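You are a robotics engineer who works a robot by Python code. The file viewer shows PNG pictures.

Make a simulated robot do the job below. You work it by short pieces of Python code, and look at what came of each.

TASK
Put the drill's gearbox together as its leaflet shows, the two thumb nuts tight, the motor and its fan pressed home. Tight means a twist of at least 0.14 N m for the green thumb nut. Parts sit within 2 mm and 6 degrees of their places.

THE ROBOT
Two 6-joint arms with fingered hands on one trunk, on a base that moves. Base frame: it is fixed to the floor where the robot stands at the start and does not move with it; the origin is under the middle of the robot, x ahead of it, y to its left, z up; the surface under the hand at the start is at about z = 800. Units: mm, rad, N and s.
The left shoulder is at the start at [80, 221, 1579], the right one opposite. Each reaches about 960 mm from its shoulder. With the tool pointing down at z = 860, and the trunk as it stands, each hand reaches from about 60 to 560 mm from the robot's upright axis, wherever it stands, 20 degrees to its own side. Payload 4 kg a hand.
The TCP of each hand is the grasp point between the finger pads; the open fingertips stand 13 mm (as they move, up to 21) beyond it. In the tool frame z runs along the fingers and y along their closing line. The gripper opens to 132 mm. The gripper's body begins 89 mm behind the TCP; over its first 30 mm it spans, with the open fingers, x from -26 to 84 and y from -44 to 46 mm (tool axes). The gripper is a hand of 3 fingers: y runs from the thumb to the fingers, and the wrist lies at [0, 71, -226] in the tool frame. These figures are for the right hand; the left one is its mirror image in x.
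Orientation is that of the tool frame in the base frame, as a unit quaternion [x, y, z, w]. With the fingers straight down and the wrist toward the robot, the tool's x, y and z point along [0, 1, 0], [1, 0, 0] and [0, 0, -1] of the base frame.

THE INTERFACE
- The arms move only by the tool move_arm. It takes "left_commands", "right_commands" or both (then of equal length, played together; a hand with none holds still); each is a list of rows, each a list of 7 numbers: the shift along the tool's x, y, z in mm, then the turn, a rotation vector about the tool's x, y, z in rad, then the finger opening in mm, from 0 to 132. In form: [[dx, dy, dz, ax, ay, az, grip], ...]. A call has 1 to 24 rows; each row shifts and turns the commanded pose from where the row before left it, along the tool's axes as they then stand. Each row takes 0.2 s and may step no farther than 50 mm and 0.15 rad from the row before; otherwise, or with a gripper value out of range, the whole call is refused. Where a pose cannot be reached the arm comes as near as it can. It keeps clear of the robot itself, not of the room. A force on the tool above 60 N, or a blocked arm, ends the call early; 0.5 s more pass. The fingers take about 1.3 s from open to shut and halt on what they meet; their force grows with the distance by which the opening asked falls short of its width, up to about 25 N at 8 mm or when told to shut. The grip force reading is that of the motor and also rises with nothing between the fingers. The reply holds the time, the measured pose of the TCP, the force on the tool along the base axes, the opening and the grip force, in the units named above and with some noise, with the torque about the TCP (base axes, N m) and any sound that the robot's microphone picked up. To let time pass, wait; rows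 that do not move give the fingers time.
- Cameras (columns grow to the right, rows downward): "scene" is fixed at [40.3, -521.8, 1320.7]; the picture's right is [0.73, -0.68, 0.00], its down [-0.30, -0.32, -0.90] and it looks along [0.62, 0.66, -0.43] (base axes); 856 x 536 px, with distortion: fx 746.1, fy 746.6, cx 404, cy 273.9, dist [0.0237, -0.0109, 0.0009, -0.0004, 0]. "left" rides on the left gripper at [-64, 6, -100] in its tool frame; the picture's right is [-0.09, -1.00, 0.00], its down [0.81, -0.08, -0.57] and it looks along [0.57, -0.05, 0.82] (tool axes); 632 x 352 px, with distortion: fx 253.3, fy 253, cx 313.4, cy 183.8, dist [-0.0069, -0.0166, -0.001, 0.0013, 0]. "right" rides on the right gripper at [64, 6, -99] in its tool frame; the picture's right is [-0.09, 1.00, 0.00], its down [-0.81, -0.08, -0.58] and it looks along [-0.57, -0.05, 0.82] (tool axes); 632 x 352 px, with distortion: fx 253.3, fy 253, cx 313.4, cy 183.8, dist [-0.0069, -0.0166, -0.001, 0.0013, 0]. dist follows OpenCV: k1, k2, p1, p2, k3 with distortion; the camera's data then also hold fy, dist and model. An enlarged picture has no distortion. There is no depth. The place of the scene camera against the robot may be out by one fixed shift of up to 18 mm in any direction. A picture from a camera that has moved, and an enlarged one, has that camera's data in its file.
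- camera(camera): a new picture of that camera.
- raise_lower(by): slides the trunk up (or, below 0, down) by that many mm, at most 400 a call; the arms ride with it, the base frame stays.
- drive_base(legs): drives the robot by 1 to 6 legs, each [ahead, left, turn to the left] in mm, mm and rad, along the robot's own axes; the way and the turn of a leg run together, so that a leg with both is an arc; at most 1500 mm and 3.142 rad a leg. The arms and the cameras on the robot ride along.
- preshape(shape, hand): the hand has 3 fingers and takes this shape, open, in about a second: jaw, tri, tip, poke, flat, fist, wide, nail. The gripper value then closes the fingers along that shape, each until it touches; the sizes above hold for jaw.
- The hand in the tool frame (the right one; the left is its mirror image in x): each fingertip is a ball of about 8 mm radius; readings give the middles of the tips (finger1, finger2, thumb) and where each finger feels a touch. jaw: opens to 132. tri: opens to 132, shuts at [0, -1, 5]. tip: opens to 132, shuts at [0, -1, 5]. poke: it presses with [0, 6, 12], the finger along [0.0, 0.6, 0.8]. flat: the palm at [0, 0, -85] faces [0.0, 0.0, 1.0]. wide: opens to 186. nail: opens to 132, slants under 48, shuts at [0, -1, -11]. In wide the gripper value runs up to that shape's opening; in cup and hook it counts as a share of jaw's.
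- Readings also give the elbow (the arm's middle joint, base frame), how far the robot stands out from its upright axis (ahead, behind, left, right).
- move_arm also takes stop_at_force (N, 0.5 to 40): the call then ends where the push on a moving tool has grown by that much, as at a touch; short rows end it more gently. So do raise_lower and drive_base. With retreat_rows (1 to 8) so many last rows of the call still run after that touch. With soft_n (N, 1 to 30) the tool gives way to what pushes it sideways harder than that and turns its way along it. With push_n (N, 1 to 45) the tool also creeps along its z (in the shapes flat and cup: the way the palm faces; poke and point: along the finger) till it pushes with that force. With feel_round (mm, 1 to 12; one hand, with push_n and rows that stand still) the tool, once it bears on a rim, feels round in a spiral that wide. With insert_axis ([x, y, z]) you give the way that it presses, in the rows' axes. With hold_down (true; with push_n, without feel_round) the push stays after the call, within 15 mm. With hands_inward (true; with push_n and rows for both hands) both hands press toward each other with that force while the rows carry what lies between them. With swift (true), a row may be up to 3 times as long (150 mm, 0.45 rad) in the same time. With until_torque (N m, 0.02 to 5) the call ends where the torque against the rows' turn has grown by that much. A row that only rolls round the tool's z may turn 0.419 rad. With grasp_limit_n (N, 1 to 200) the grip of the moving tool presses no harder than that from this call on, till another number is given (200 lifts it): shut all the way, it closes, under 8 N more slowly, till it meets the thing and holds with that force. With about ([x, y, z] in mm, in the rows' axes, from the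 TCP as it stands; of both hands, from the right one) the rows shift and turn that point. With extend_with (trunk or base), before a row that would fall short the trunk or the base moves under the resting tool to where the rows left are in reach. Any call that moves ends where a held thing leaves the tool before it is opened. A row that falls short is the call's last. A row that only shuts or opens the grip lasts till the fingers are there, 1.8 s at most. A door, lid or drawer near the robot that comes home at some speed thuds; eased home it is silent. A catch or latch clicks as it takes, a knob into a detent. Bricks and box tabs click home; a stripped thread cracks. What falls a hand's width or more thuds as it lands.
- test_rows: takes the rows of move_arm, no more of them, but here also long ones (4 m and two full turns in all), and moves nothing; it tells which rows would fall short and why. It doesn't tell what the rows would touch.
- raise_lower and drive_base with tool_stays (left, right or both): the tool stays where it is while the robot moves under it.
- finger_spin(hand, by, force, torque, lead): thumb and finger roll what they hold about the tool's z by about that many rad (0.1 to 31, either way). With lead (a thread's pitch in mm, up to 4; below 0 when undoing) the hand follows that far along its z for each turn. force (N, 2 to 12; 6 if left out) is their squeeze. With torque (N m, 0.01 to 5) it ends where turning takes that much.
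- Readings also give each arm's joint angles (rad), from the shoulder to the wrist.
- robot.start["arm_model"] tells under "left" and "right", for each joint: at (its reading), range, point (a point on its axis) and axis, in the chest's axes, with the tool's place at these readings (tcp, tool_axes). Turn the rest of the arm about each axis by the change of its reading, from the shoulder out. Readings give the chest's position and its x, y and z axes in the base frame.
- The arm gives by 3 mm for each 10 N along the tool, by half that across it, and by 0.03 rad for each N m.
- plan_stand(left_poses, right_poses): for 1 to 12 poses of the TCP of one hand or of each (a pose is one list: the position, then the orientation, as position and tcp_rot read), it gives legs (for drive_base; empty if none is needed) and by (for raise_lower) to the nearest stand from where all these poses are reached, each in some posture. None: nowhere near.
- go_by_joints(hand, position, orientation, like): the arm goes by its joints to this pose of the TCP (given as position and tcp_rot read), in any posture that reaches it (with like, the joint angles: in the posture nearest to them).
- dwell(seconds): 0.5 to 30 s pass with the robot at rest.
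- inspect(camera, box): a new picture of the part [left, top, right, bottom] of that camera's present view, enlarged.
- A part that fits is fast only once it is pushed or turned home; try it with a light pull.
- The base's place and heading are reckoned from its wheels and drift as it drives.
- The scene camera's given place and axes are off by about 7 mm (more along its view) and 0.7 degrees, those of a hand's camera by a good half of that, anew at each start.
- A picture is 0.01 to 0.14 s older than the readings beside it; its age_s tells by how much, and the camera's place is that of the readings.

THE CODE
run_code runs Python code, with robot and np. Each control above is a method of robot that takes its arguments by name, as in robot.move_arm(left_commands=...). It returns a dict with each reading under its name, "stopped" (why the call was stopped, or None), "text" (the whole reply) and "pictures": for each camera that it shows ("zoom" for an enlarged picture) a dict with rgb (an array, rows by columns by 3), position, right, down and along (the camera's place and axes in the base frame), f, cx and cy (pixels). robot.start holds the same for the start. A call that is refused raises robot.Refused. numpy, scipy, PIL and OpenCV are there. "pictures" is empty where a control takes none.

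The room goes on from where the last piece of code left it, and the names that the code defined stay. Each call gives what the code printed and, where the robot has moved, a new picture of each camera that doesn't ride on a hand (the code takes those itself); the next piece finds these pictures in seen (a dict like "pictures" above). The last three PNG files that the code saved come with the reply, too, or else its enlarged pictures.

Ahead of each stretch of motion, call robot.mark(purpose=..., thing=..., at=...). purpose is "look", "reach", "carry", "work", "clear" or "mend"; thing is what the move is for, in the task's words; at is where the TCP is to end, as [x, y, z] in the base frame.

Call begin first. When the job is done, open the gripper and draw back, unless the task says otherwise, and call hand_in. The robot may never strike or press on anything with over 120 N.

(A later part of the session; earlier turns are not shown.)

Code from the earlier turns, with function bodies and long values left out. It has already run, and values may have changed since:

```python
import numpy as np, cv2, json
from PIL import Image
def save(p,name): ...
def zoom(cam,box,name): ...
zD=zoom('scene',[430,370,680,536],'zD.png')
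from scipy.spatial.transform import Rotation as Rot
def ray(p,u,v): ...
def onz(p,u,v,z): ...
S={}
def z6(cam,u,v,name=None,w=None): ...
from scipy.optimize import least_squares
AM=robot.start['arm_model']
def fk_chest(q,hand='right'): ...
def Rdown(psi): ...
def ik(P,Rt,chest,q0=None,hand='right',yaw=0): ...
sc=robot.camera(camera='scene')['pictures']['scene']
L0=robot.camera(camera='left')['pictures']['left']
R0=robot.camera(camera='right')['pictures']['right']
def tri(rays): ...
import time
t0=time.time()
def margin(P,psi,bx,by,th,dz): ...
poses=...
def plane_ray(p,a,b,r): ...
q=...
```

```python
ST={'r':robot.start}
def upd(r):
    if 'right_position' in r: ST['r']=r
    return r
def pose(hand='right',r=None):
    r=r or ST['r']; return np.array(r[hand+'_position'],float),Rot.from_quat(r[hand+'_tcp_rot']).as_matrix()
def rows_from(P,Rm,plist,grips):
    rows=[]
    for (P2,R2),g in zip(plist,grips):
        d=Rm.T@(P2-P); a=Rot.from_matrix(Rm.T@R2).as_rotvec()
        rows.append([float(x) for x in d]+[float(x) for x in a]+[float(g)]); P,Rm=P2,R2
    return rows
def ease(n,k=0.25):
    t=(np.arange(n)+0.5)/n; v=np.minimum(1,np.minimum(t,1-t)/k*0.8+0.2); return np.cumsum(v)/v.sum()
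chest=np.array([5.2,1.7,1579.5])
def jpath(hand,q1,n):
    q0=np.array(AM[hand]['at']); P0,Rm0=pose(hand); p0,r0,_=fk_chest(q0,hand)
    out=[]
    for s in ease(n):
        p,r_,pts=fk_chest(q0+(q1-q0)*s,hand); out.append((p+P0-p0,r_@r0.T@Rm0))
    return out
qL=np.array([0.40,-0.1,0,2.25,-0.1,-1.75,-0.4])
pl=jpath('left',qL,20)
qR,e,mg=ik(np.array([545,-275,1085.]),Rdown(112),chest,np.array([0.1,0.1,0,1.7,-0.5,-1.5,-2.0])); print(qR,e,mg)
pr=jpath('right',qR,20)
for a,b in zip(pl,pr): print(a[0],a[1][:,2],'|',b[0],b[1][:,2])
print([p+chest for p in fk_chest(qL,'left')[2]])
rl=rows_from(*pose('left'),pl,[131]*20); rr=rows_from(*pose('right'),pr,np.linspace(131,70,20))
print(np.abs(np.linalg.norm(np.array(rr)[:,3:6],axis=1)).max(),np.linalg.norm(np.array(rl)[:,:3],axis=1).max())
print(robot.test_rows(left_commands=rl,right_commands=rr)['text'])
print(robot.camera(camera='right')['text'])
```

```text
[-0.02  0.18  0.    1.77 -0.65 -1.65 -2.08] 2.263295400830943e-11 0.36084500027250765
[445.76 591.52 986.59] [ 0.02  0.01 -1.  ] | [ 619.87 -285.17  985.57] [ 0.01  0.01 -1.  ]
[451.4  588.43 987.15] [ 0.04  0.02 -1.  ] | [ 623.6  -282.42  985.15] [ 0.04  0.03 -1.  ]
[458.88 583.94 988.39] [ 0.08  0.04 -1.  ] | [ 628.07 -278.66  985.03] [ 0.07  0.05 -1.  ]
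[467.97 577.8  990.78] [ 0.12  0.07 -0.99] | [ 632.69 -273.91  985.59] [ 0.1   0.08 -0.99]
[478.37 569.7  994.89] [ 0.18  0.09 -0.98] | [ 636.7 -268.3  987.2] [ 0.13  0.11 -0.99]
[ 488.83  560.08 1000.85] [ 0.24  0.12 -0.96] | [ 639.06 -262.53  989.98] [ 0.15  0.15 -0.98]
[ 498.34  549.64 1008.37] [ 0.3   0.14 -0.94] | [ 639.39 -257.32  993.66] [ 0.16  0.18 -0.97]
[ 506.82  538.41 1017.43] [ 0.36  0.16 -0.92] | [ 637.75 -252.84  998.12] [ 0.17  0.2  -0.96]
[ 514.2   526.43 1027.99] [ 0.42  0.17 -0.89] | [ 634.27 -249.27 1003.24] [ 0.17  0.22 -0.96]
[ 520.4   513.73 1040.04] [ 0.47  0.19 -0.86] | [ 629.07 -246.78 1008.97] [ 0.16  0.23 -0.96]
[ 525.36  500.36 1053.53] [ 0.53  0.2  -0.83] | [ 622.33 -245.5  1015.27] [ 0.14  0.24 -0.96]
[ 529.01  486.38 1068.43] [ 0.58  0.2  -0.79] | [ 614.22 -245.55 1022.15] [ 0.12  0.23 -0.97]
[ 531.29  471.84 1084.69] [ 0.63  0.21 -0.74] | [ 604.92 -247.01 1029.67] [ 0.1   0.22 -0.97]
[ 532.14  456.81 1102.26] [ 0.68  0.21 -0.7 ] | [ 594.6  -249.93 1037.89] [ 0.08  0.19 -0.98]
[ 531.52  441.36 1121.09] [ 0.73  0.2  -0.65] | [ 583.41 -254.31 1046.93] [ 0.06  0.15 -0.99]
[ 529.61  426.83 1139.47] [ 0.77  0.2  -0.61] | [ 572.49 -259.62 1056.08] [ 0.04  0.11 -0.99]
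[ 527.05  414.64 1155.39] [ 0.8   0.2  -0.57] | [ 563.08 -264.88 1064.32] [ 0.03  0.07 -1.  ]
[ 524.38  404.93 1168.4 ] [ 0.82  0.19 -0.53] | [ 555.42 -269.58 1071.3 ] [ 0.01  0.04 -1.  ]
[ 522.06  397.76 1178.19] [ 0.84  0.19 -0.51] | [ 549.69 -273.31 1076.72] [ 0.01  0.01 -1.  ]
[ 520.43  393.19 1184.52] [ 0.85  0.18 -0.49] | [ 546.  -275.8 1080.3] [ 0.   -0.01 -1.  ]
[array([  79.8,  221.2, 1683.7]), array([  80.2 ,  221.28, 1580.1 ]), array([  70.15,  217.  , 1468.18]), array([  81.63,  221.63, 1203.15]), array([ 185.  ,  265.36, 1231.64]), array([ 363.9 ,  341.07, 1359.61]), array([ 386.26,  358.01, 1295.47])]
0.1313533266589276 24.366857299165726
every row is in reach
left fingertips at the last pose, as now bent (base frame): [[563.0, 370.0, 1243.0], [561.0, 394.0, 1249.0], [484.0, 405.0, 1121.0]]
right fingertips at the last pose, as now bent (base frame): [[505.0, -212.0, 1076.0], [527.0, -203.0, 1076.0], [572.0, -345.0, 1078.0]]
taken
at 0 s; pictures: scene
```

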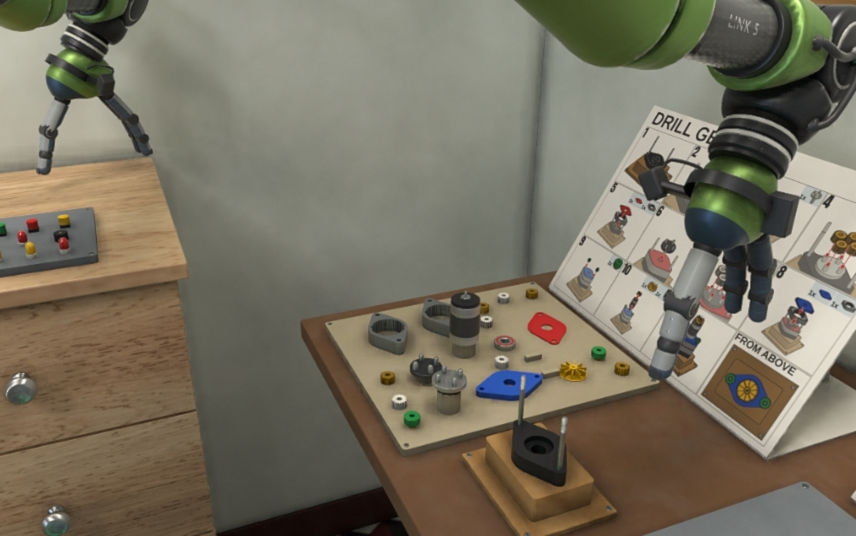

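```python
def jpath2(hand,q1,n,pw):
    q0=np.array(AM[hand]['at']); P0,Rm0=pose(hand); p0,r0,_=fk_chest(q0,hand)
    out=[]
    for s in ease(n):
        p,r_,pts=fk_chest(q0+(q1-q0)*s**np.array(pw),hand); out.append((p+P0-p0,r_@r0.T@Rm0))
    return out
qL=np.array([0.25,-0.1,0,2.25,-0.1,-1.75,-0.3])
pl=jpath2('left',qL,20,[1,1.35,1,1,1,1,1])
print([round(float((p+R_@[0,-75,4])[2]-8)) for p,R_ in pl], pl[-1][0])
rl=rows_from(*pose('left'),pl,np.linspace(115,30,20)); rr=rows_from(*pose('right'),pr,np.linspace(131,70,20))
print(robot.test_rows(left_commands=rl,right_commands=rr)['text'])
robot.mark(purpose='reach',thing='bearing',at=[float(x) for x in pr[-1][0]])
r=upd(robot.move_arm(left_commands=rl,right_commands=rr)); print(r['text'])
```

```text
[977, 981, 986, 991, 996, 1003, 1009, 1015, 1022, 1029, 1037, 1045, 1055, 1064, 1075, 1086, 1095, 1103, 1109, 1112] [ 541.41  334.63 1186.46]
every row is in reach
left fingertips at the last pose, as now bent (base frame): [[582.0, 311.0, 1247.0], [581.0, 335.0, 1251.0], [507.0, 346.0, 1122.0]]
right fingertips at the last pose, as now bent (base frame): [[505.0, -212.0, 1076.0], [527.0, -203.0, 1076.0], [572.0, -345.0, 1078.0]]
clock: 5.5
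left_position: [540.7, 336.0, 1189.0]
left_tcp_rot: [0.635, 0.582, 0.417, 0.29]
left_contact_force: [0.5, -0.1, -0.3]
left_ft_torque: [0.02, -0.01, 0.01]
left_width: 29.0
left_finger_force: 0.1
left_shape: jaw
left_fingertips: [[-12.1, 23.1, 6.0], [11.6, 22.6, 5.2], [0.5, -24.5, 3.6]]
left_joint angles: [0.251, -0.098, 0.0, 2.253, -0.096, -1.759, -0.298]
left_elbow: [80.7, 222.3, 1201.3]
right_position: [543.6, -276.8, 1083.5]
right_tcp_rot: [-0.19, 0.982, -0.003, 0.003]
right_contact_force: [0.6, 0.3, 0.0]
right_ft_torque: [-0.02, 0.0, -0.03]
right_width: 70.5
right_finger_force: 0.0
right_shape: jaw
right_fingertips: [[12.3, 43.3, 4.8], [-12.2, 43.1, 4.3], [-0.1, -44.0, 3.6]]
right_joint angles: [-0.026, 0.175, 0.0, 1.78, -0.654, -1.642, -2.079]
right_elbow: [183.7, -219.3, 1216.1]
left joints allow a turn about the tool's z of: [5.585, -5.934]
right joints allow a turn about the tool's z of: [0.524, -0.873]
trunk travel left (down, up): [-831.0, 9.0]
robot x, y, heading: [-0.4, -1.6, 0.002]
stands out: [582.0, 290.0, 360.0, 349.0]
chest position: [2.0, 0.9, 1577.7]
chest axes: [[1.0, 0.0, -0.0019], [0.0, 1.0, -0.0001], [0.0019, 0.0001, 1.0]]
at 6 s; pictures: scene
```

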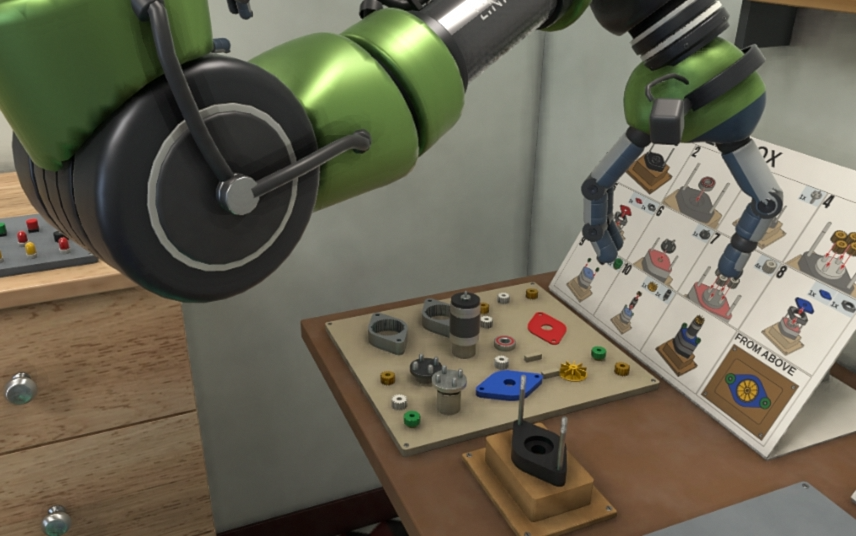

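```python
zoom('scene',[660,140,856,260],'zG.png')
zoom('scene',[640,230,800,330],'zH.png')
zoom('scene',[620,290,780,390],'zI.png')
```

```text
at 6 s; pictures: zG.png, zH.png, zI.png
```

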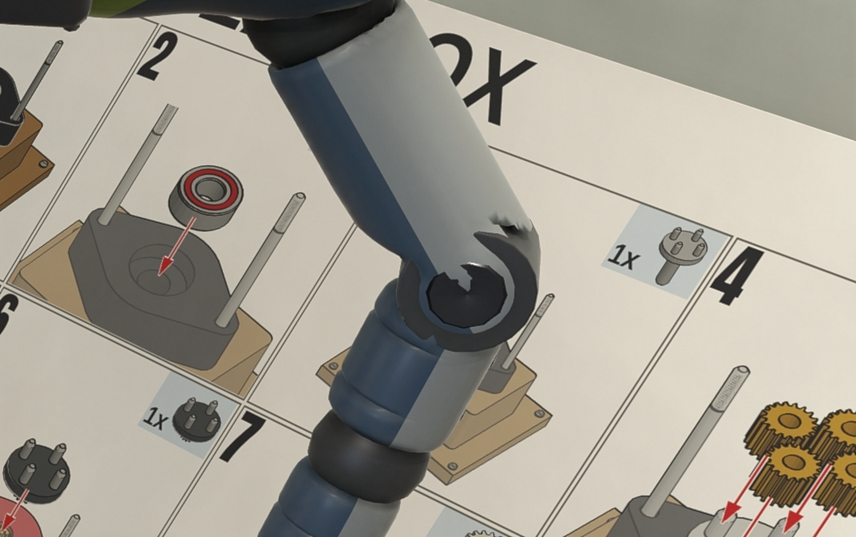

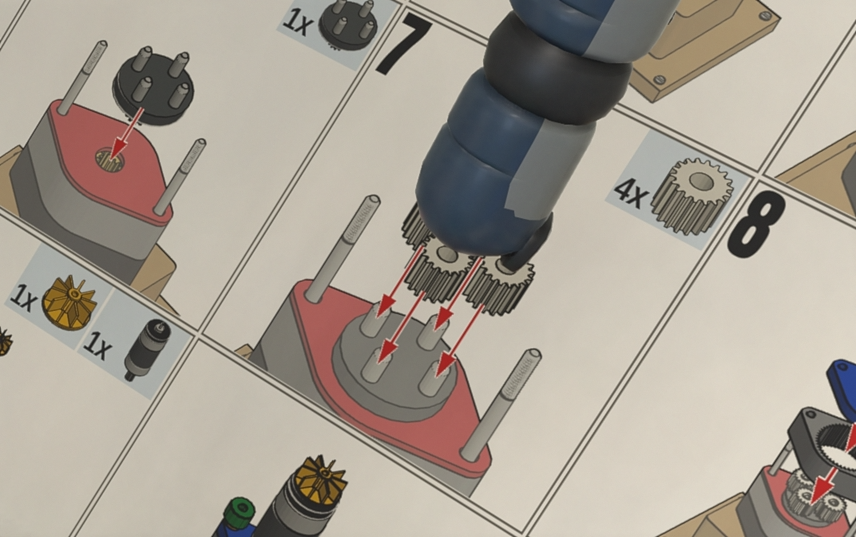

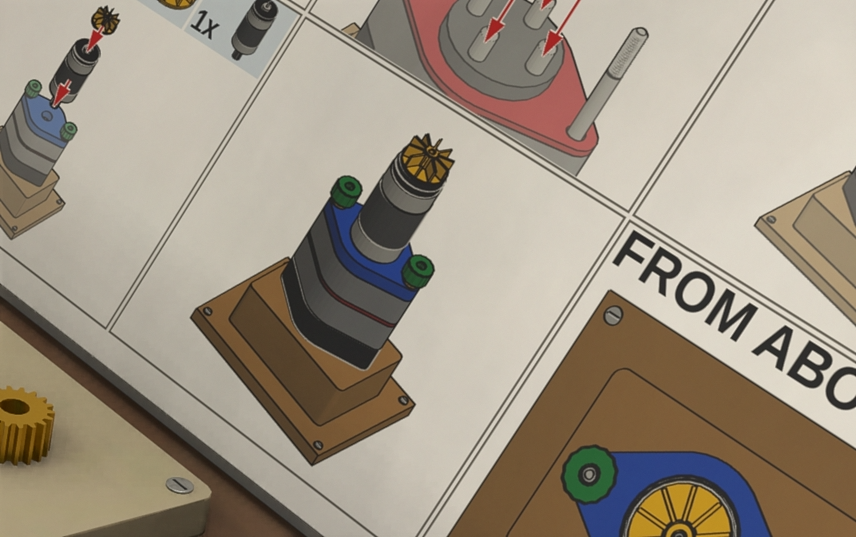

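```python
robot.mark(purpose='reach',thing='bearing',at=[705,18,965])
r=upd(robot.drive_base(legs=[[78,-84,0.6]])); print(r['text'])
save(robot.camera(camera='right')['pictures']['right'],'r1.png')
```

```text
clock: 7.8
left_position: [364.1, 515.6, 1188.9]
left_tcp_rot: [0.44, 0.739, 0.484, 0.159]
left_contact_force: [-0.3, 0.0, -0.5]
left_ft_torque: [0.01, 0.02, 0.01]
left_width: 29.0
left_finger_force: 0.0
left_shape: jaw
left_fingertips: [[-12.1, 23.1, 6.0], [11.6, 22.6, 5.2], [0.5, -24.5, 3.6]]
left_joint angles: [0.253, -0.099, 0.0, 2.255, -0.096, -1.759, -0.3]
left_elbow: [43.2, 168.1, 1201.4]
right_position: [702.6, 8.0, 1082.5]
right_tcp_rot: [-0.463, 0.887, -0.003, 0.003]
right_contact_force: [-0.1, 0.8, -0.3]
right_ft_torque: [0.02, 0.0, 0.01]
right_width: 70.5
right_finger_force: 0.0
right_shape: jaw
right_fingertips: [[12.3, 43.3, 4.8], [-12.2, 43.1, 4.3], [-0.1, -44.0, 3.6]]
right_joint angles: [-0.028, 0.173, 0.0, 1.78, -0.654, -1.642, -2.079]
right_elbow: [369.9, -144.5, 1216.1]
trunk travel left (down, up): [-831.0, 9.0]
robot x, y, heading: [98.9, -59.9, 0.586]
stands out: [581.0, 290.0, 360.0, 349.0]
chest position: [100.8, -59.0, 1579.0]
chest axes: [[0.835, 0.5502, -0.0012], [-0.5502, 0.835, -0.0005], [0.0008, 0.0011, 1.0]]
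at 8 s; pictures: scene, r1.png
```

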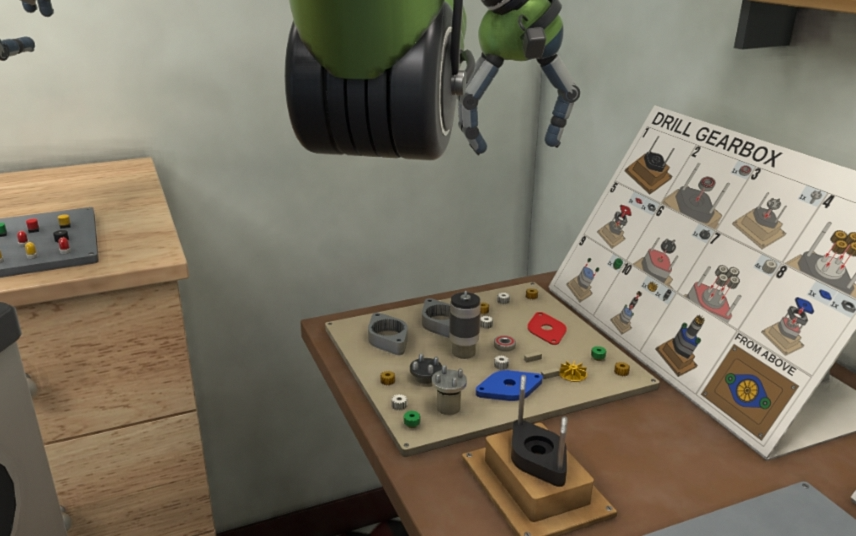

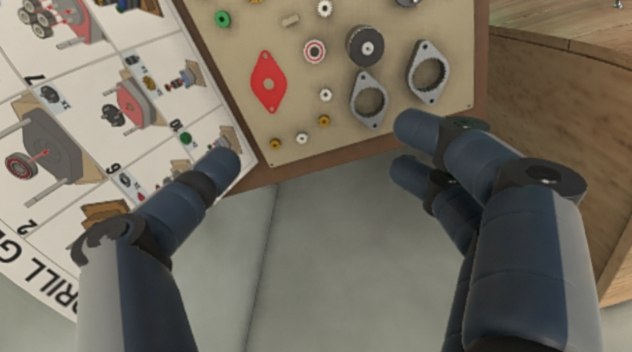

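```python
t0=time.time()
np.set_printoptions(precision=4,suppress=True,linewidth=170)
for i in range(4):
    r=robot.camera(camera='right'); p=r['pictures']['right']; print(p['position'],p['along'],p['right'],list(r.keys()))
print(time.time()-t0); t0=time.time()
p=z6('right',314,50,'t1'); print({k:v for k,v in p.items() if k!='rgb'},p['rgb'].shape)
p=z6('right',400,75,'t2',w=160)
print(time.time()-t0)
zoom('scene',[640,130,856,265],'zG.png')
```

```text
[ 661.9  -42.5 1181.7] [ 0.3779  0.4395 -0.8148] [-0.7651  0.6438 -0.0076] ['stopped', 'text', 'taken', 'pictures']
[ 661.9  -42.5 1181.7] [ 0.3779  0.4395 -0.8148] [-0.7651  0.6438 -0.0076] ['stopped', 'text', 'taken', 'pictures']
[ 661.9  -42.5 1181.7] [ 0.3779  0.4395 -0.8148] [-0.7651  0.6438 -0.0076] ['stopped', 'text', 'taken', 'pictures']
[ 661.9  -42.5 1181.7] [ 0.3779  0.4395 -0.8148] [-0.7651  0.6438 -0.0076] ['stopped', 'text', 'taken', 'pictures']
1.4460721015930176
{'position': array([ 661.9,  -42.5, 1181.7]), 'right': array([-0.7651,  0.6438, -0.0076]), 'down': array([0.5213, 0.6264, 0.5796]), 'along': array([ 0.3779,  0.4395, -0.8148]), 'f': 1458.2, 'cx': 313.5, 'cy': 949.3, 'age_s': 0.031} (351, 632, 3)
2.5871641635894775
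at 8 s; pictures: t1.png, t2.png, zG.png
```

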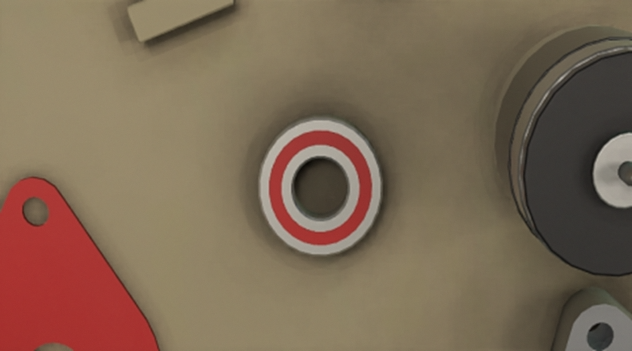

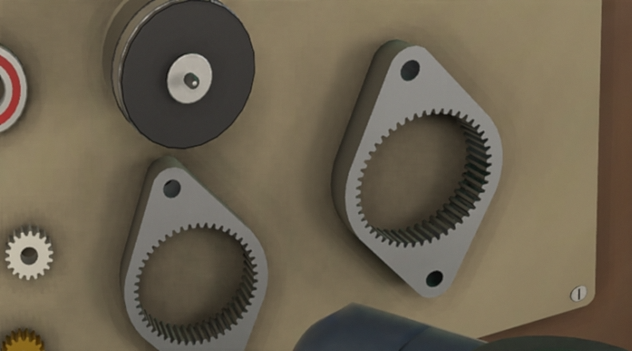

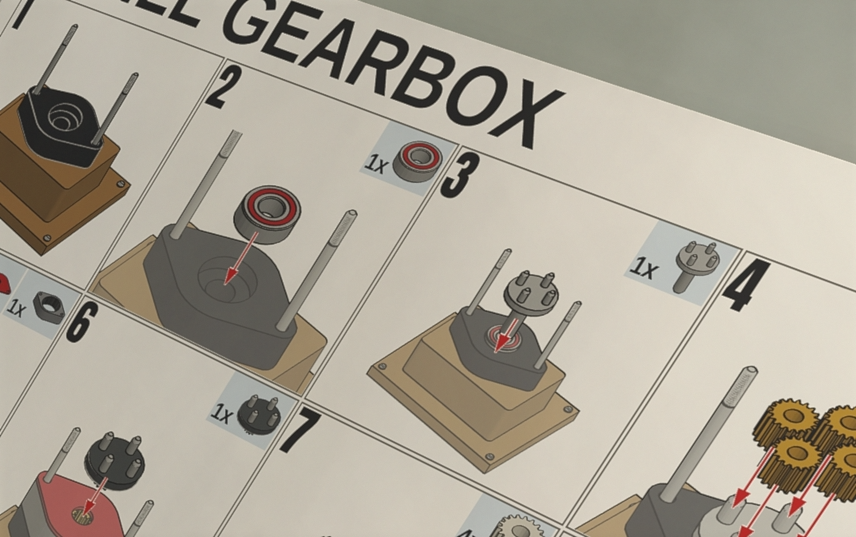

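```python
from scipy.ndimage import map_coordinates, gaussian_filter1d
from PIL import ImageDraw
CAL={'scene':np.zeros(6),'right':np.zeros(6)}   # rotvec (cam axes), shift (cam axes)
def orth(M):
    U,_,Vt=np.linalg.svd(M); return U@Vt
class View:
    def __init__(s,cam):
        s.cam=cam; p=robot.camera(camera=cam)['pictures'][cam]; s.full=p
        s.p0=np.array(p['position'],float); s.R0=orth(np.array([p['right'],p['down'],p['along']]).T); s.tiles=[]
        s.read=ST['r']
        s.W,s.H=(856,536) if cam=='scene' else (632,352)
    def pose(s,cal=None):
        c=CAL[s.cam] if cal is None else cal
        return s.p0+s.R0@c[3:], s.R0@Rot.from_rotvec(c[:3]).as_matrix()
    def norm(s,X,cal=None):
        o,R_=s.pose(cal); Y=(np.asarray(X,float)-o)@R_; return Y[...,:2]/Y[...,2:3]
    def px(s,X):
        n=s.norm(X).reshape(-1,2); p=s.full
        K=np.array([[p['f'],0,p['cx']],[0,p['fy'],p['cy']],[0,0,1.]])
        return cv2.projectPoints(np.c_[n,np.ones(len(n))],np.zeros(3),np.zeros(3),K,np.array(p['dist'],float))[0].reshape(-1,2)
    def rayn(s,n):
        o,R_=s.pose(); d=R_@np.array([n[0],n[1],1.]); return o,d/np.linalg.norm(d)
    def grab(s,box,zoomf=6,ov=0.88):
        w=s.W/zoomf; h=s.H/zoomf
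        l,t,r_,b=max(box[0],0),max(box[1],0),min(box[2],s.W),min(box[3],s.H)
        nx=max(1,int(np.ceil((r_-l-w)/(w*ov)))+1); ny=max(1,int(np.ceil((b-t-h)/(h*ov)))+1)
        us=np.linspace(l+w/2,r_-w/2,nx) if nx>1 else [(l+r_)/2]; vs=np.linspace(t+h/2,b-h/2,ny) if ny>1 else [(t+b)/2]
        for u in us:
            for v in vs: s.tiles.append(z6(s.cam,u,v,w=w))
        return s
    def grab3(s,X,rad,zoomf=6,dz=0):
        X=np.asarray(X,float); pts=[X+[a*rad,b*rad,c] for a,b in [(1,0),(-1,0),(0,1),(0,-1),(.7,.7),(-.7,.7),(.7,-.7),(-.7,-.7)] for c in (-dz,dz)]
        q=s.px(np.array(pts)); return s.grab([q[:,0].min(),q[:,1].min(),q[:,0].max(),q[:,1].max()],zoomf)
    def samplen(s,n):
        sh=n.shape[:-1]; n=n.reshape(-1,2); p=s.full
        k1,k2,p1,p2,k3=p['dist']; x,y=n[:,0],n[:,1]; r2=x*x+y*y; k=1+k1*r2+k2*r2*r2
        u=(x*k+2*p1*x*y+p2*(r2+2*x*x))*p['f']+p['cx']; v=(y*k+p1*(r2+2*y*y)+2*p2*x*y)*p['fy']+p['cy']
        out=np.stack([map_coordinates(p['rgb'][...,c].astype(np.float32),[v,u],order=1) for c in range(3)],1); best=np.zeros(len(n))
        for t in s.tiles:
            H,W=t['rgb'].shape[:2]; u=x*t['f']+t['cx']; v=y*t['f']+t['cy']
            m=np.minimum(np.minimum(u,W-1-u),np.minimum(v,H-1-v)); sc_=np.where(m>0.5,m+t['f'],0); k=sc_>best
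            if k.any():
                out[k]=np.stack([map_coordinates(t['rgb'][...,c].astype(np.float32),[v[k],u[k]],order=1) for c in range(3)],1); best[k]=sc_[k]
        return out.reshape(sh+(3,))
    def sample(s,X): return s.samplen(s.norm(X))
    def top(s,C,half,res=None,hy=None):
        # picture: right = -y, up = +x
        hy=hy or half; res=res or half/200
        a=np.arange(half,-half,-res); b=np.arange(hy,-hy,-res); A,B=np.meshgrid(a,b,indexing='ij')
        img=s.sample(np.stack([C[0]+A,C[1]+B,C[2]+0*A],-1)).clip(0,255).astype(np.uint8)
        return img,(lambda x,y:((C[1]+hy-y)/res,(C[0]+half-x)/res))
    def pic(s,X,half,size=420):
        # upright look at point X
        o,R_=s.pose(); X=np.asarray(X,float); d=(X-o)/np.linalg.norm(X-o); rt=np.cross(d,[0,0,1.]); rt/=np.linalg.norm(rt); dn=np.cross(d,rt)
        a=np.linspace(-half,half,size); A,B=np.meshgrid(a,a)
        img=s.sample(X+A[...,None]*rt+B[...,None]*dn).clip(0,255).astype(np.uint8)
        def f(Y):
            Y=np.asarray(Y,float)-o; Y=Y*(np.linalg.norm(X-o)/(Y@d))[...,None]
            return np.stack([(Y@rt+half),(Y@dn+half)],-1)*(size-1)/(2*half)
        return img,f
def grid(img,f,C,half,hy,step=20):
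    im=Image.fromarray(img); d=ImageDraw.Draw(im,'RGBA')
    for x in np.arange(np.ceil((C[0]-half)/step)*step,C[0]+half,step):
        v=f(x,0)[1]; d.line([(0,v),(im.width,v)],fill=(0,255,255,70)); d.text((2,v),'%d'%x,fill=(255,255,0,255))
    for y in np.arange(np.ceil((C[1]-hy)/step)*step,C[1]+hy,step):
        u=f(0,y)[0]; d.line([(u,0),(u,im.height)],fill=(0,255,255,70)); d.text((u,2),'%d'%y,fill=(255,255,0,255))
    return im
VS=View('scene').grab([320,275,670,536])
V1=View('right').grab([180,0,480,175])
for V,n in ((VS,'a'),(V1,'b')):
    C=(690,20,820); img,f=V.top(C,220,0.45,220); grid(img,f,C,220,220).save('top'+n+'.png')
```

```text
at 8 s; pictures: topa.png, topb.png
```

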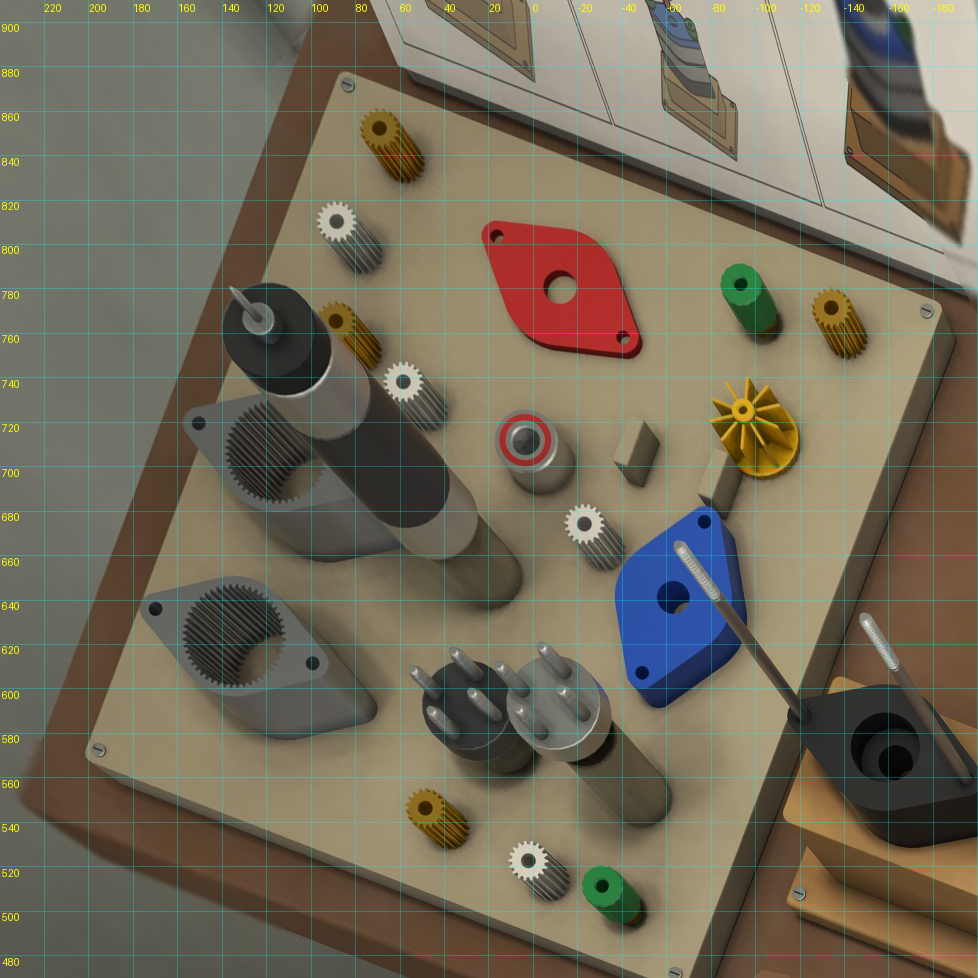

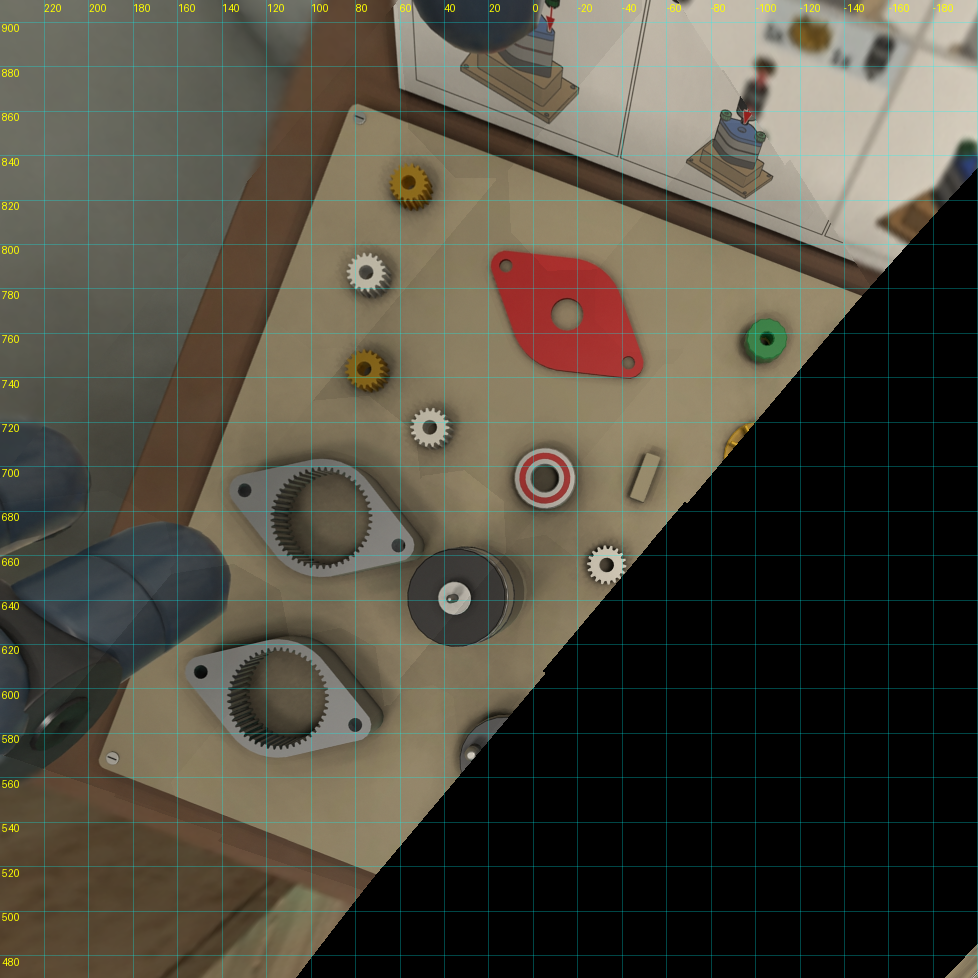

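```python
robot.mark(purpose='reach',thing='bearing',at=[703,8,965])
r=upd(robot.raise_lower(by=-115))
r=upd(robot.preshape(shape='nail',hand='right')); print(r['text'])
V2=View('right').grab([130,0,560,215])
C=(690,20,820); img,f=V2.top(C,220,0.45,220); grid(img,f,C,220,220).save('topb.png'); save(V2.full,'r2.png')
```

```text
clock: 10.7
left_position: [366.9, 516.4, 1073.8]
left_tcp_rot: [0.441, 0.74, 0.483, 0.159]
left_contact_force: [-0.5, 0.7, -0.2]
left_ft_torque: [0.0, 0.0, -0.03]
left_width: 29.0
left_finger_force: 0.0
left_shape: jaw
left_fingertips: [[-12.1, 23.1, 6.0], [11.6, 22.6, 5.2], [0.5, -24.5, 3.6]]
left_joint angles: [0.253, -0.098, 0.0, 2.253, -0.096, -1.759, -0.3]
left_elbow: [45.0, 168.8, 1086.2]
right_position: [703.9, 7.1, 966.4]
right_tcp_rot: [-0.463, 0.887, -0.002, 0.003]
right_contact_force: [-0.5, -0.3, -0.4]
right_ft_torque: [-0.01, 0.0, -0.02]
right_width: 131.8
right_finger_force: 0.1
right_shape: nail
right_fingertips: [[12.0, 73.1, 5.4], [-12.7, 72.9, 5.9], [1.0, -75.3, 4.0]]
right_joint angles: [-0.028, 0.175, 0.0, 1.78, -0.654, -1.642, -2.079]
right_elbow: [371.4, -142.7, 1100.0]
trunk travel left (down, up): [-716.0, 124.0]
robot x, y, heading: [99.0, -60.0, 0.586]
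stands out: [584.0, 290.0, 360.0, 359.0]
chest position: [100.4, -59.6, 1462.6]
chest axes: [[0.8352, 0.55, -0.0019], [-0.55, 0.8352, -0.0001], [0.0015, 0.0012, 1.0]]
at 11 s; pictures: scene, topb.png, r2.png
```

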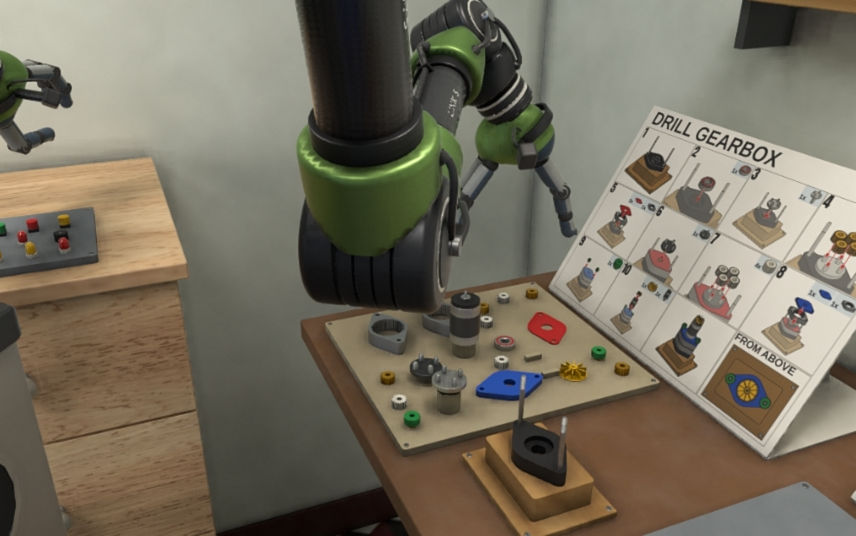

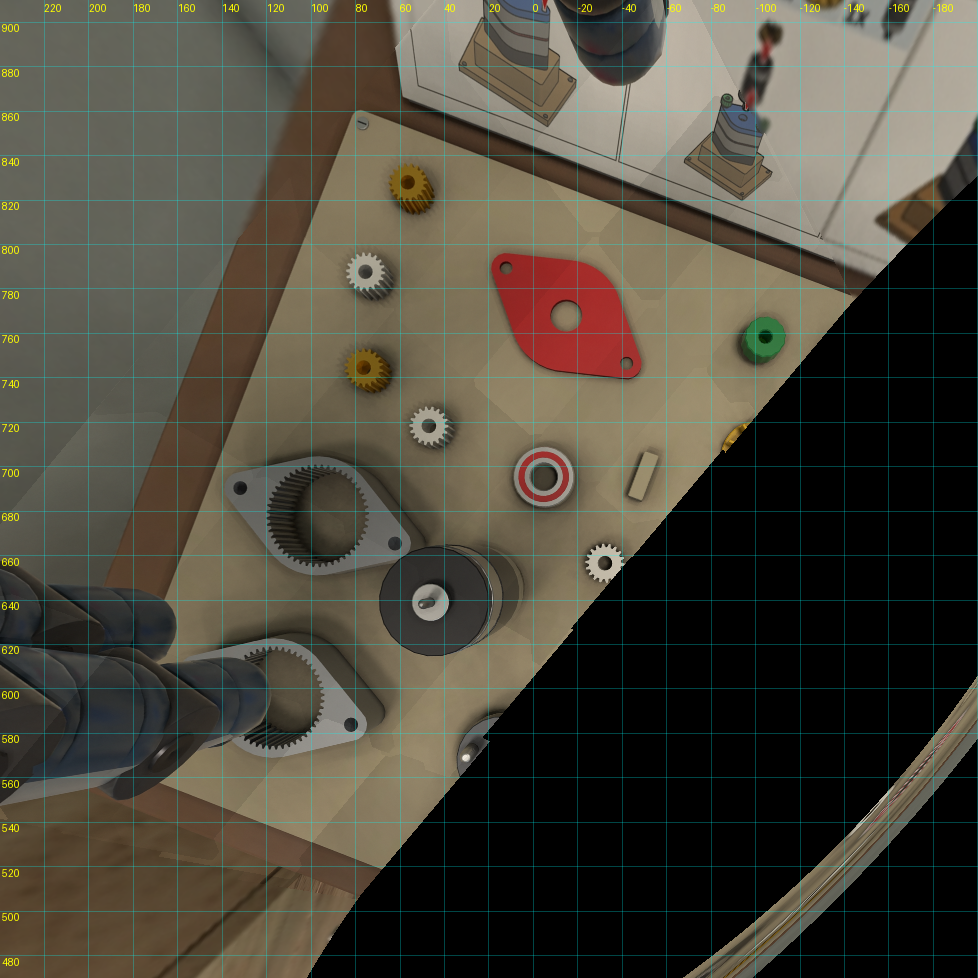

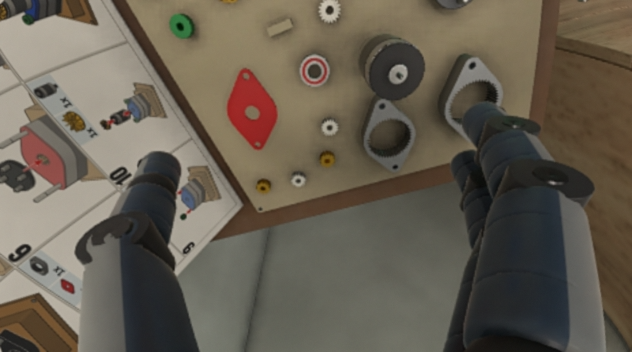

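```python
def fitcircle(V,C,r,dr=0.8,n=72,it=3,fixr=False,arc=None,chan=None,sign=0):
    C=np.array(C,float); th=np.linspace(0,2*np.pi,n,endpoint=False) if arc is None else np.radians(np.concatenate([np.linspace(a,b,max(4,int(n*(b-a)/360))) for a,b in arc]))
    for k in range(it):
        d=dr*(1,0.7,0.5,0.4)[k]; rs=np.linspace(max(r-d,0.05),r+d,61)
        X=C+np.stack([np.cos(th)[:,None]*rs,np.sin(th)[:,None]*rs,0*th[:,None]*rs],-1)
        I=V.sample(X); sg=max(1,0.08/(rs[1]-rs[0]))
        G=gaussian_filter1d(np.sqrt(I+4),sg,axis=1,order=1,mode='nearest')
        g=np.linalg.norm(G,axis=2) if chan is None else G@np.array(chan,float)
        if chan is not None: g=g*sign if sign else np.abs(g)
        j=g[:,2:-2].argmax(1)+2; w=g[np.arange(len(th)),j]; w=np.clip(w/np.median(w),0,1)
        E=C[:2]+np.c_[np.cos(th),np.sin(th)]*rs[j][:,None]
        s=least_squares(lambda x:w*(np.linalg.norm(E-x[:2],axis=1)-(r if fixr else x[2])),[C[0],C[1],r],loss='cauchy',f_scale=0.08)
        C[:2]=s.x[:2]; r=r if fixr else s.x[2]
    return C,r,float(np.median(np.abs(s.fun)))
def sheet(ims,name,cols=6):
    h=max(i.size[1] for i in ims); w=max(i.size[0] for i in ims); rows=(len(ims)+cols-1)//cols
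    S_=Image.new('RGB',(w*min(cols,len(ims)),h*rows))
    for k,i in enumerate(ims): S_.paste(i,((k%cols)*w,(k//cols)*h))
    S_.save(name)
def thumb(V,C,r,label='',size=130,k=1.8):
    half=r*k; img,f=V.top(C,half,2*half/size); im=Image.fromarray(img); d=ImageDraw.Draw(im)
    for t in np.linspace(0,2*np.pi,24,endpoint=False): d.point(f(C[0]+r*np.cos(t),C[1]+r*np.sin(t)),fill=(0,255,0))
    d.text((2,2),label,fill=(255,255,0)); return im
OBS=[]  # (view,name,normalized,radius/dist)
def addobs(V,name,C,r,dr=0.8,**k):
    C,r,e=fitcircle(V,C,r,dr,**k)
    OBS[:]=[o for o in OBS if not(o[0] is V and o[1]==name)]
    OBS.append((V,name,V.norm(C),r/abs(V.pose()[0][2]-C[2])))
    return C,r,e
RAD=dict(b1=3.2,w1=3.2,b2=3.2,w2=3.2,w3=3.2,b3=3.2,w4=3.2,b4=3.2,nut1=2.8,nut2=2.8,bear=11.4,redA=2.9,redB=2.9,redC=7.2,r2A=3.1,r2B=3.1,r1A=3.1,r1B=3.1,s1=3,s2=3,s3=3,s4=3,blA=3,blB=3,blC=7.3,fan=1.8,mot=7.3)
G={VS:dict(b1=(379,128),w1=(337,221),b2=(336,321),w2=(403,381),w3=(584,523),b3=(425,807),w4=(528,860),b4=(831,308),nut1=(741,284),nut2=(602,885),bear=(525,440),redA=(497,235),redB=(623,337),redC=(560,286),r2A=(199,423),r1A=(155,608),r1B=(312,663),s1=(348,85),s2=(99,749),s3=(927,311),s4=(675,973),blA=(642,672),blB=(704,521),blC=(673,597),fan=(743,410),mot=(258,318)),
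 V1:dict(b1=(408,182),w1=(366,272),b2=(364,369),w2=(430,427),w3=(606,565),nut1=(767,339),bear=(544,478),redA=(505,265),redB=(628,362),redC=(567,314),r2A=(244,490),r2B=(398,545),r1A=(200,671),r1B=(355,724),s1=(359,118),s2=(112,758),mot=(454,598)),
 V2:dict(b1=(407,182),w1=(365,271),b2=(363,367),w2=(429,426),w3=(605,563),nut1=(765,336),bear=(543,476),redA=(505,267),redB=(626,362),redC=(566,315),r2A=(240,488),r2B=(394,543),r1B=(351,724),s1=(362,122),mot=(430,602))}
ims=[]
for V,gs in G.items():
    for n,(u,v) in gs.items():
        C,r,e=addobs(V,n,(910-v*.45,240-u*.45,820),RAD[n]*(1.12 if n=='mot' and V is V2 else 1),1.0)
        ims.append(thumb(V,C,r,'%s %.2f %.2f'%(n,r,e),size=120))
sheet(ims,'sheet.png',10)
```

```text
at 11 s; pictures: sheet.png
```

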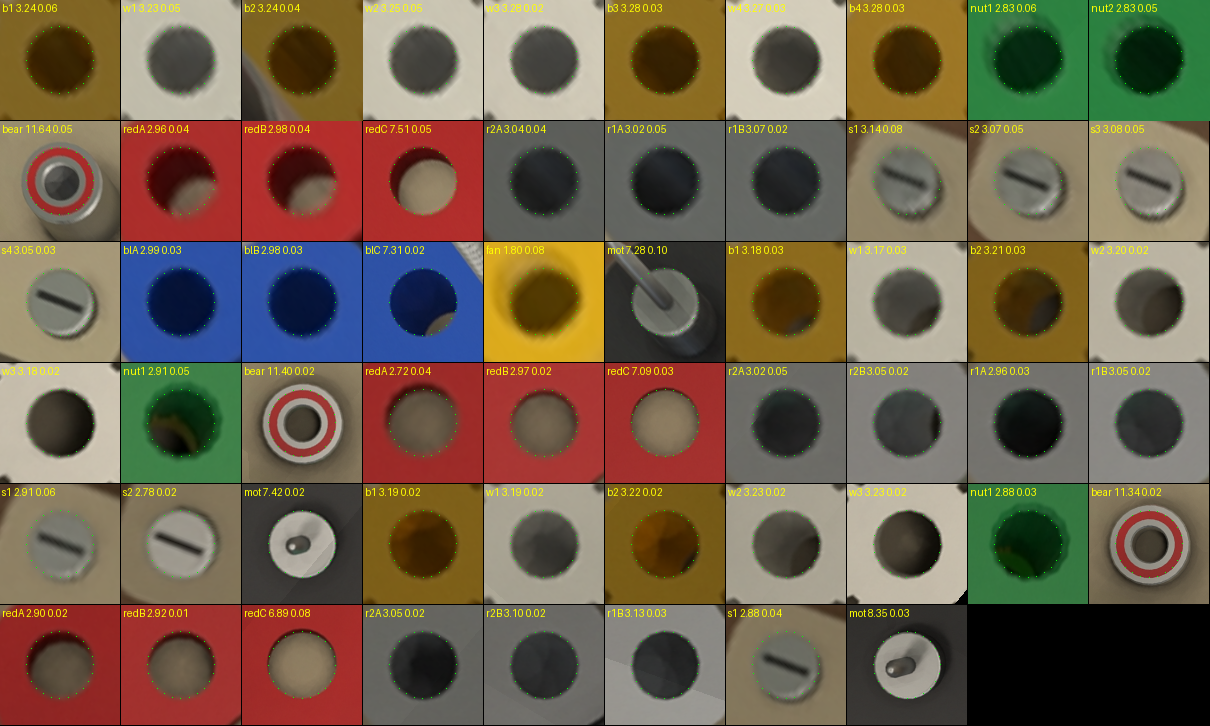

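```python
PT={}
GROUPS=[['b1','b2','b3','b4'],['w1','w2','w3','w4'],['r1A','r1B','r2A','r2B'],['redA','redB','redC'],['s1','s2','s3','s4'],['nut1','nut2'],['blA','blB','blC']]
EXTRA=[]  # extra residual functions f(cal_scene,cal_right,pts)
SKIP={(id(V1),'redA'),(id(V1),'redC'),(id(V2),'redC')}
def BA(verbose=True,sp=0.25,sr=0.0012):
    obs=[o for o in OBS if (id(o[0]),o[1]) not in SKIP]
    names=sorted({o[1] for o in obs}); views=[]
    for o in obs:
        if o[0].cam=='right' and o[0] not in views: views.append(o[0])
    X0=[]
    for n in names:
        if n in PT: X0.append(PT[n]); continue
        rs=[o[0].rayn(o[2]) for o in obs if o[1]==n]
        X0.append(tri(rs)[0] if len(rs)>1 else rs[0][0]+rs[0][1]*(825-rs[0][0][2])/rs[0][1][2])
    X0=np.array(X0); ni={n:i for i,n in enumerate(names)}; nv=len(views)
    byv={}
    for o in obs: byv.setdefault(id(o[0]),[]).append(o)
    byv=[(os_[0][0],np.array([ni[o[1]] for o in os_]),np.array([o[2] for o in os_])) for os_ in byv.values()]
    def f(x):
        cs,cr=x[:6],x[6:12]; dv=x[12:12+6*nv].reshape(nv,6); X=x[12+6*nv:].reshape(-1,3); res=[]
        for V,ii,nn in byv:
            cal=cs if V.cam=='scene' else cr+dv[views.index(V)]
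            res.append(((V.norm(X[ii],cal)-nn)*np.linalg.norm(X[ii]-V.p0,axis=1)[:,None]/0.08).ravel())
        res+= [cs[:3]/0.012,cs[3:]/12,cr[:3]/0.006,cr[3:]/3,(dv[:,:3]/sr).ravel(),(dv[:,3:]/sp).ravel(),(X[:,2]-X0[:,2])/50]
        for g in GROUPS:
            z=np.array([X[ni[n],2] for n in g if n in ni])
            if len(z)>1: res.append((z-z.mean())/0.1)
        for e in EXTRA: res.append(e(cs,cr,{n:X[i] for n,i in ni.items()}))
        return np.concatenate(res)
    x0=np.r_[CAL['scene'],CAL['right'],np.zeros(6*nv),X0.ravel()]
    s=least_squares(f,x0,loss='soft_l1',x_scale='jac')
    CAL['scene'],CAL['right']=s.x[:6],s.x[6:12]
    X=s.x[12+6*nv:].reshape(-1,3)
    for n,i in ni.items(): PT[n]=X[i]
    for k,V in enumerate(views): V.dv=s.x[12+6*k:18+6*k]
    if verbose:
        sd=np.sqrt(np.diag(np.linalg.pinv(s.jac.T@s.jac)))
        print('rms',np.sqrt(np.mean(s.fun[:2*len(obs)]**2))*0.08); print('scene',CAL['scene'],sd[:6]); print('right',CAL['right'],sd[6:12])
        for V in views: print(' dv',V.dv)
    return s
def _pose(s,cal=None):
    c=(CAL[s.cam]+getattr(s,'dv',0)) if cal is None else cal
    return s.p0+s.R0@c[3:], s.R0@Rot.from_rotvec(c[:3]).as_matrix()
View.pose=_pose
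def show(names=None):
    for n in names or PT:
        print(n,np.round(PT[n],1),'r',[round(float(o[3]*abs(o[0].pose()[0][2]-PT[n][2])),2) for o in OBS if o[1]==n])
BA(); show()
```

```text
rms 0.026150774265303673
scene [-0.0041 -0.0036  0.003  -0.5723  4.6769 -1.4888] [0.001  0.0048 0.0024 4.897  3.1844 4.3664]
right [-0.0076 -0.002  -0.0008 -0.0866  0.9062 -1.0759] [0.0019 0.0033 0.0044 2.9229 3.0789 3.0938]
 dv [ 0.0003  0.0002  0.0002 -0.0296  0.1837  0.1575]
 dv [-0.0005 -0.0002 -0.0003  0.029  -0.1725 -0.1694]
b1 [832.   58.9 820.1] r [3.22, 3.19, 3.21]
b2 [747.4  78.9 820. ] r [3.22, 3.22, 3.24]
b3 [533.1  40.2 820.1] r [3.25]
b4 [ 753.8 -140.6  820.1] r [3.26]
bear [697.9  -2.8 818. ] r [11.61, 11.5, 11.5]
blA [587.5 -61.  825. ] r [2.94]
blB [653.4 -88.5 825. ] r [2.93]
blC [620.4 -74.8 825. ] r [7.18]
fan [ 702.  -105.7  825. ] r [1.77]
mot [647.2  22.3 890.9] r [6.2, 5.99, 5.99]
nut1 [ 759.9 -102.9  822.7] r [2.8, 2.9, 2.86]
nut2 [496.3 -40.9 822.7] r [2.8]
r1A [611.4 148.4 828. ] r [2.95, 2.91]
r1B [587.9  80.  828. ] r [3.0, 3.0, 3.05]
r2A [691.7 129.2 828. ] r [2.97, 2.96, 2.97]
r2B [667.3  60.9 828. ] r [3.0, 3.01]
redA [796.9  15.9 812. ] r [2.98, 2.79, 3.01]
redB [751.9 -40.7 812. ] r [3.01, 3.04, 3.04]
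redC [774.3 -12.5 812. ] r [7.58, 7.28, 7.16]
s1 [866.9  84.6 810.4] r [3.18, 3.0, 3.01]
s2 [568.7 198.9 810.4] r [3.11, 2.86]
s3 [ 766.6 -176.2  810.4] r [3.11]
s4 [468.5 -61.6 810.4] r [3.08]
w1 [791.2  78.1 820.1] r [3.21, 3.18, 3.21]
w2 [720.9  49.1 820. ] r [3.22, 3.21, 3.25]
w3 [658.5 -30.9 820.1] r [3.26, 3.2, 3.25]
w4 [510.   -5.4 820. ] r [3.25]
at 11 s; pictures: none, as the robot has not moved
```

```python
from scipy.spatial.transform import Slerp
np.set_printoptions(precision=2,suppress=True,linewidth=170)
def psi_of(Rm): return np.degrees(np.arctan2(Rm[1,1],Rm[0,1]))
GR={'g':132.}
def plan(wps,vmax=40,wmax=0.125,round_=25,nmin=1,start=None,k=0.3):
    # wps: (P, psi or R, grip); rounded polyline with eased speed
    P0,R0_=start or pose(); Ps=[P0]+[np.array(w[0],float) for w in wps]
    Rs=[R0_]+[Rdown(w[1]) if np.isscalar(w[1]) else w[1] for w in wps]; gs=[GR['g']]+[w[2] for w in wps]
    seg=[max(np.linalg.norm(Ps[i+1]-Ps[i]),Rot.from_matrix(Rs[i].T@Rs[i+1]).magnitude()*vmax/wmax,1e-3) for i in range(len(wps))]
    s=np.r_[0,np.cumsum(seg)]; L=s[-1]; Ps=np.array(Ps)
    n=max(nmin,int(np.ceil(L/vmax)))
    while n>1 and (np.diff(np.r_[0,ease(n,k)]).max()*L>vmax*1.02): n+=1
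    ss=ease(n,k)*L if n>1 else np.array([L]); ss[-1]=L
    sl=Slerp(s,Rot.from_matrix(Rs)); out=[]; gr=[]
    for x in ss:
        w=min(round_,x,L-x); xs=np.linspace(x-w,x+w,15)
        P=np.array([np.interp(xs,s,Ps[:,c]).mean() for c in range(3)])
        out.append((P,sl(min(x,L)).as_matrix())); gr.append(np.interp(x,s,gs))
    return rows_from(P0,R0_,out,gr),out
def brief(r):
    P,Rm=pose(r=r); tilt=Rot.from_matrix(Rm@Rdown(psi_of(Rm)).T).as_rotvec()
    print('t',r['clock'],'P',P,'psi %.1f'%psi_of(Rm),'tilt',np.round(tilt[:2]*1000),'F',r['right_contact_force'],'T',r['right_ft_torque'],'w',r['right_width'],'gf',r['right_finger_force'],'stop:',r['stopped'])
    print('  tips',r['right_fingertips'])
    known=('clock','left_','right_position','right_tcp','right_contact_force','right_ft','right_width','right_finger_force','right_shape','right_fingertips','right_joint','right_elbow','left joints','right joints','trunk travel','robot x','stands out','chest')
    for l in r['text'].split('\n'):
        if not l.startswith(known): print('  >',l)
def run(rows,**kw):
    r=None
    for i in range(0,len(rows),24):
        r=upd(robot.move_arm(right_commands=rows[i:i+24],**kw)); GR['g']=rows[min(i+24,len(rows))-1][6]
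        if r['stopped']: break
    brief(r); return r
def go(wps,purpose=None,thing=None,test=True,mv={},**kw):
    rows,out=plan(wps,**kw)
    if test:
        t=robot.test_rows(right_commands=rows[:24])['text']
        if not t.startswith('every row'): print(t); raise RuntimeError('reach')
    if purpose: robot.mark(purpose=purpose,thing=thing,at=[float(x) for x in wps[-1][0]])
    return run(rows,**mv)
r=go([((697.9,-2.8,912),98,38)],'reach','bearing',vmax=25)
V3=View('right').grab([130,0,560,260]); save(V3.full,'r2.png')
W=View('scene'); W.grab3(pose()[0]+[0,0,35],60,zoomf=4,dz=60); Image.fromarray(W.pic(pose()[0]+[0,0,35],80,700)[0]).save('w.png')
zoom('right',[230,110,410,210],'zr.png')
```

```text
t 13.1 P [697.1  -2.6 913.2] psi 98.3 tilt [-4. -4.] F [0.6, 0.0, -0.2] T [0.04, -0.01, -0.01] w 40.9 gf 5.3 stop: None
  tips [[12.2, 29.1, -10.3], [-11.2, 29.0, -10.7], [-0.5, -27.8, -11.8]]
at 13 s; pictures: scene, r2.png, w.png, zr.png
```

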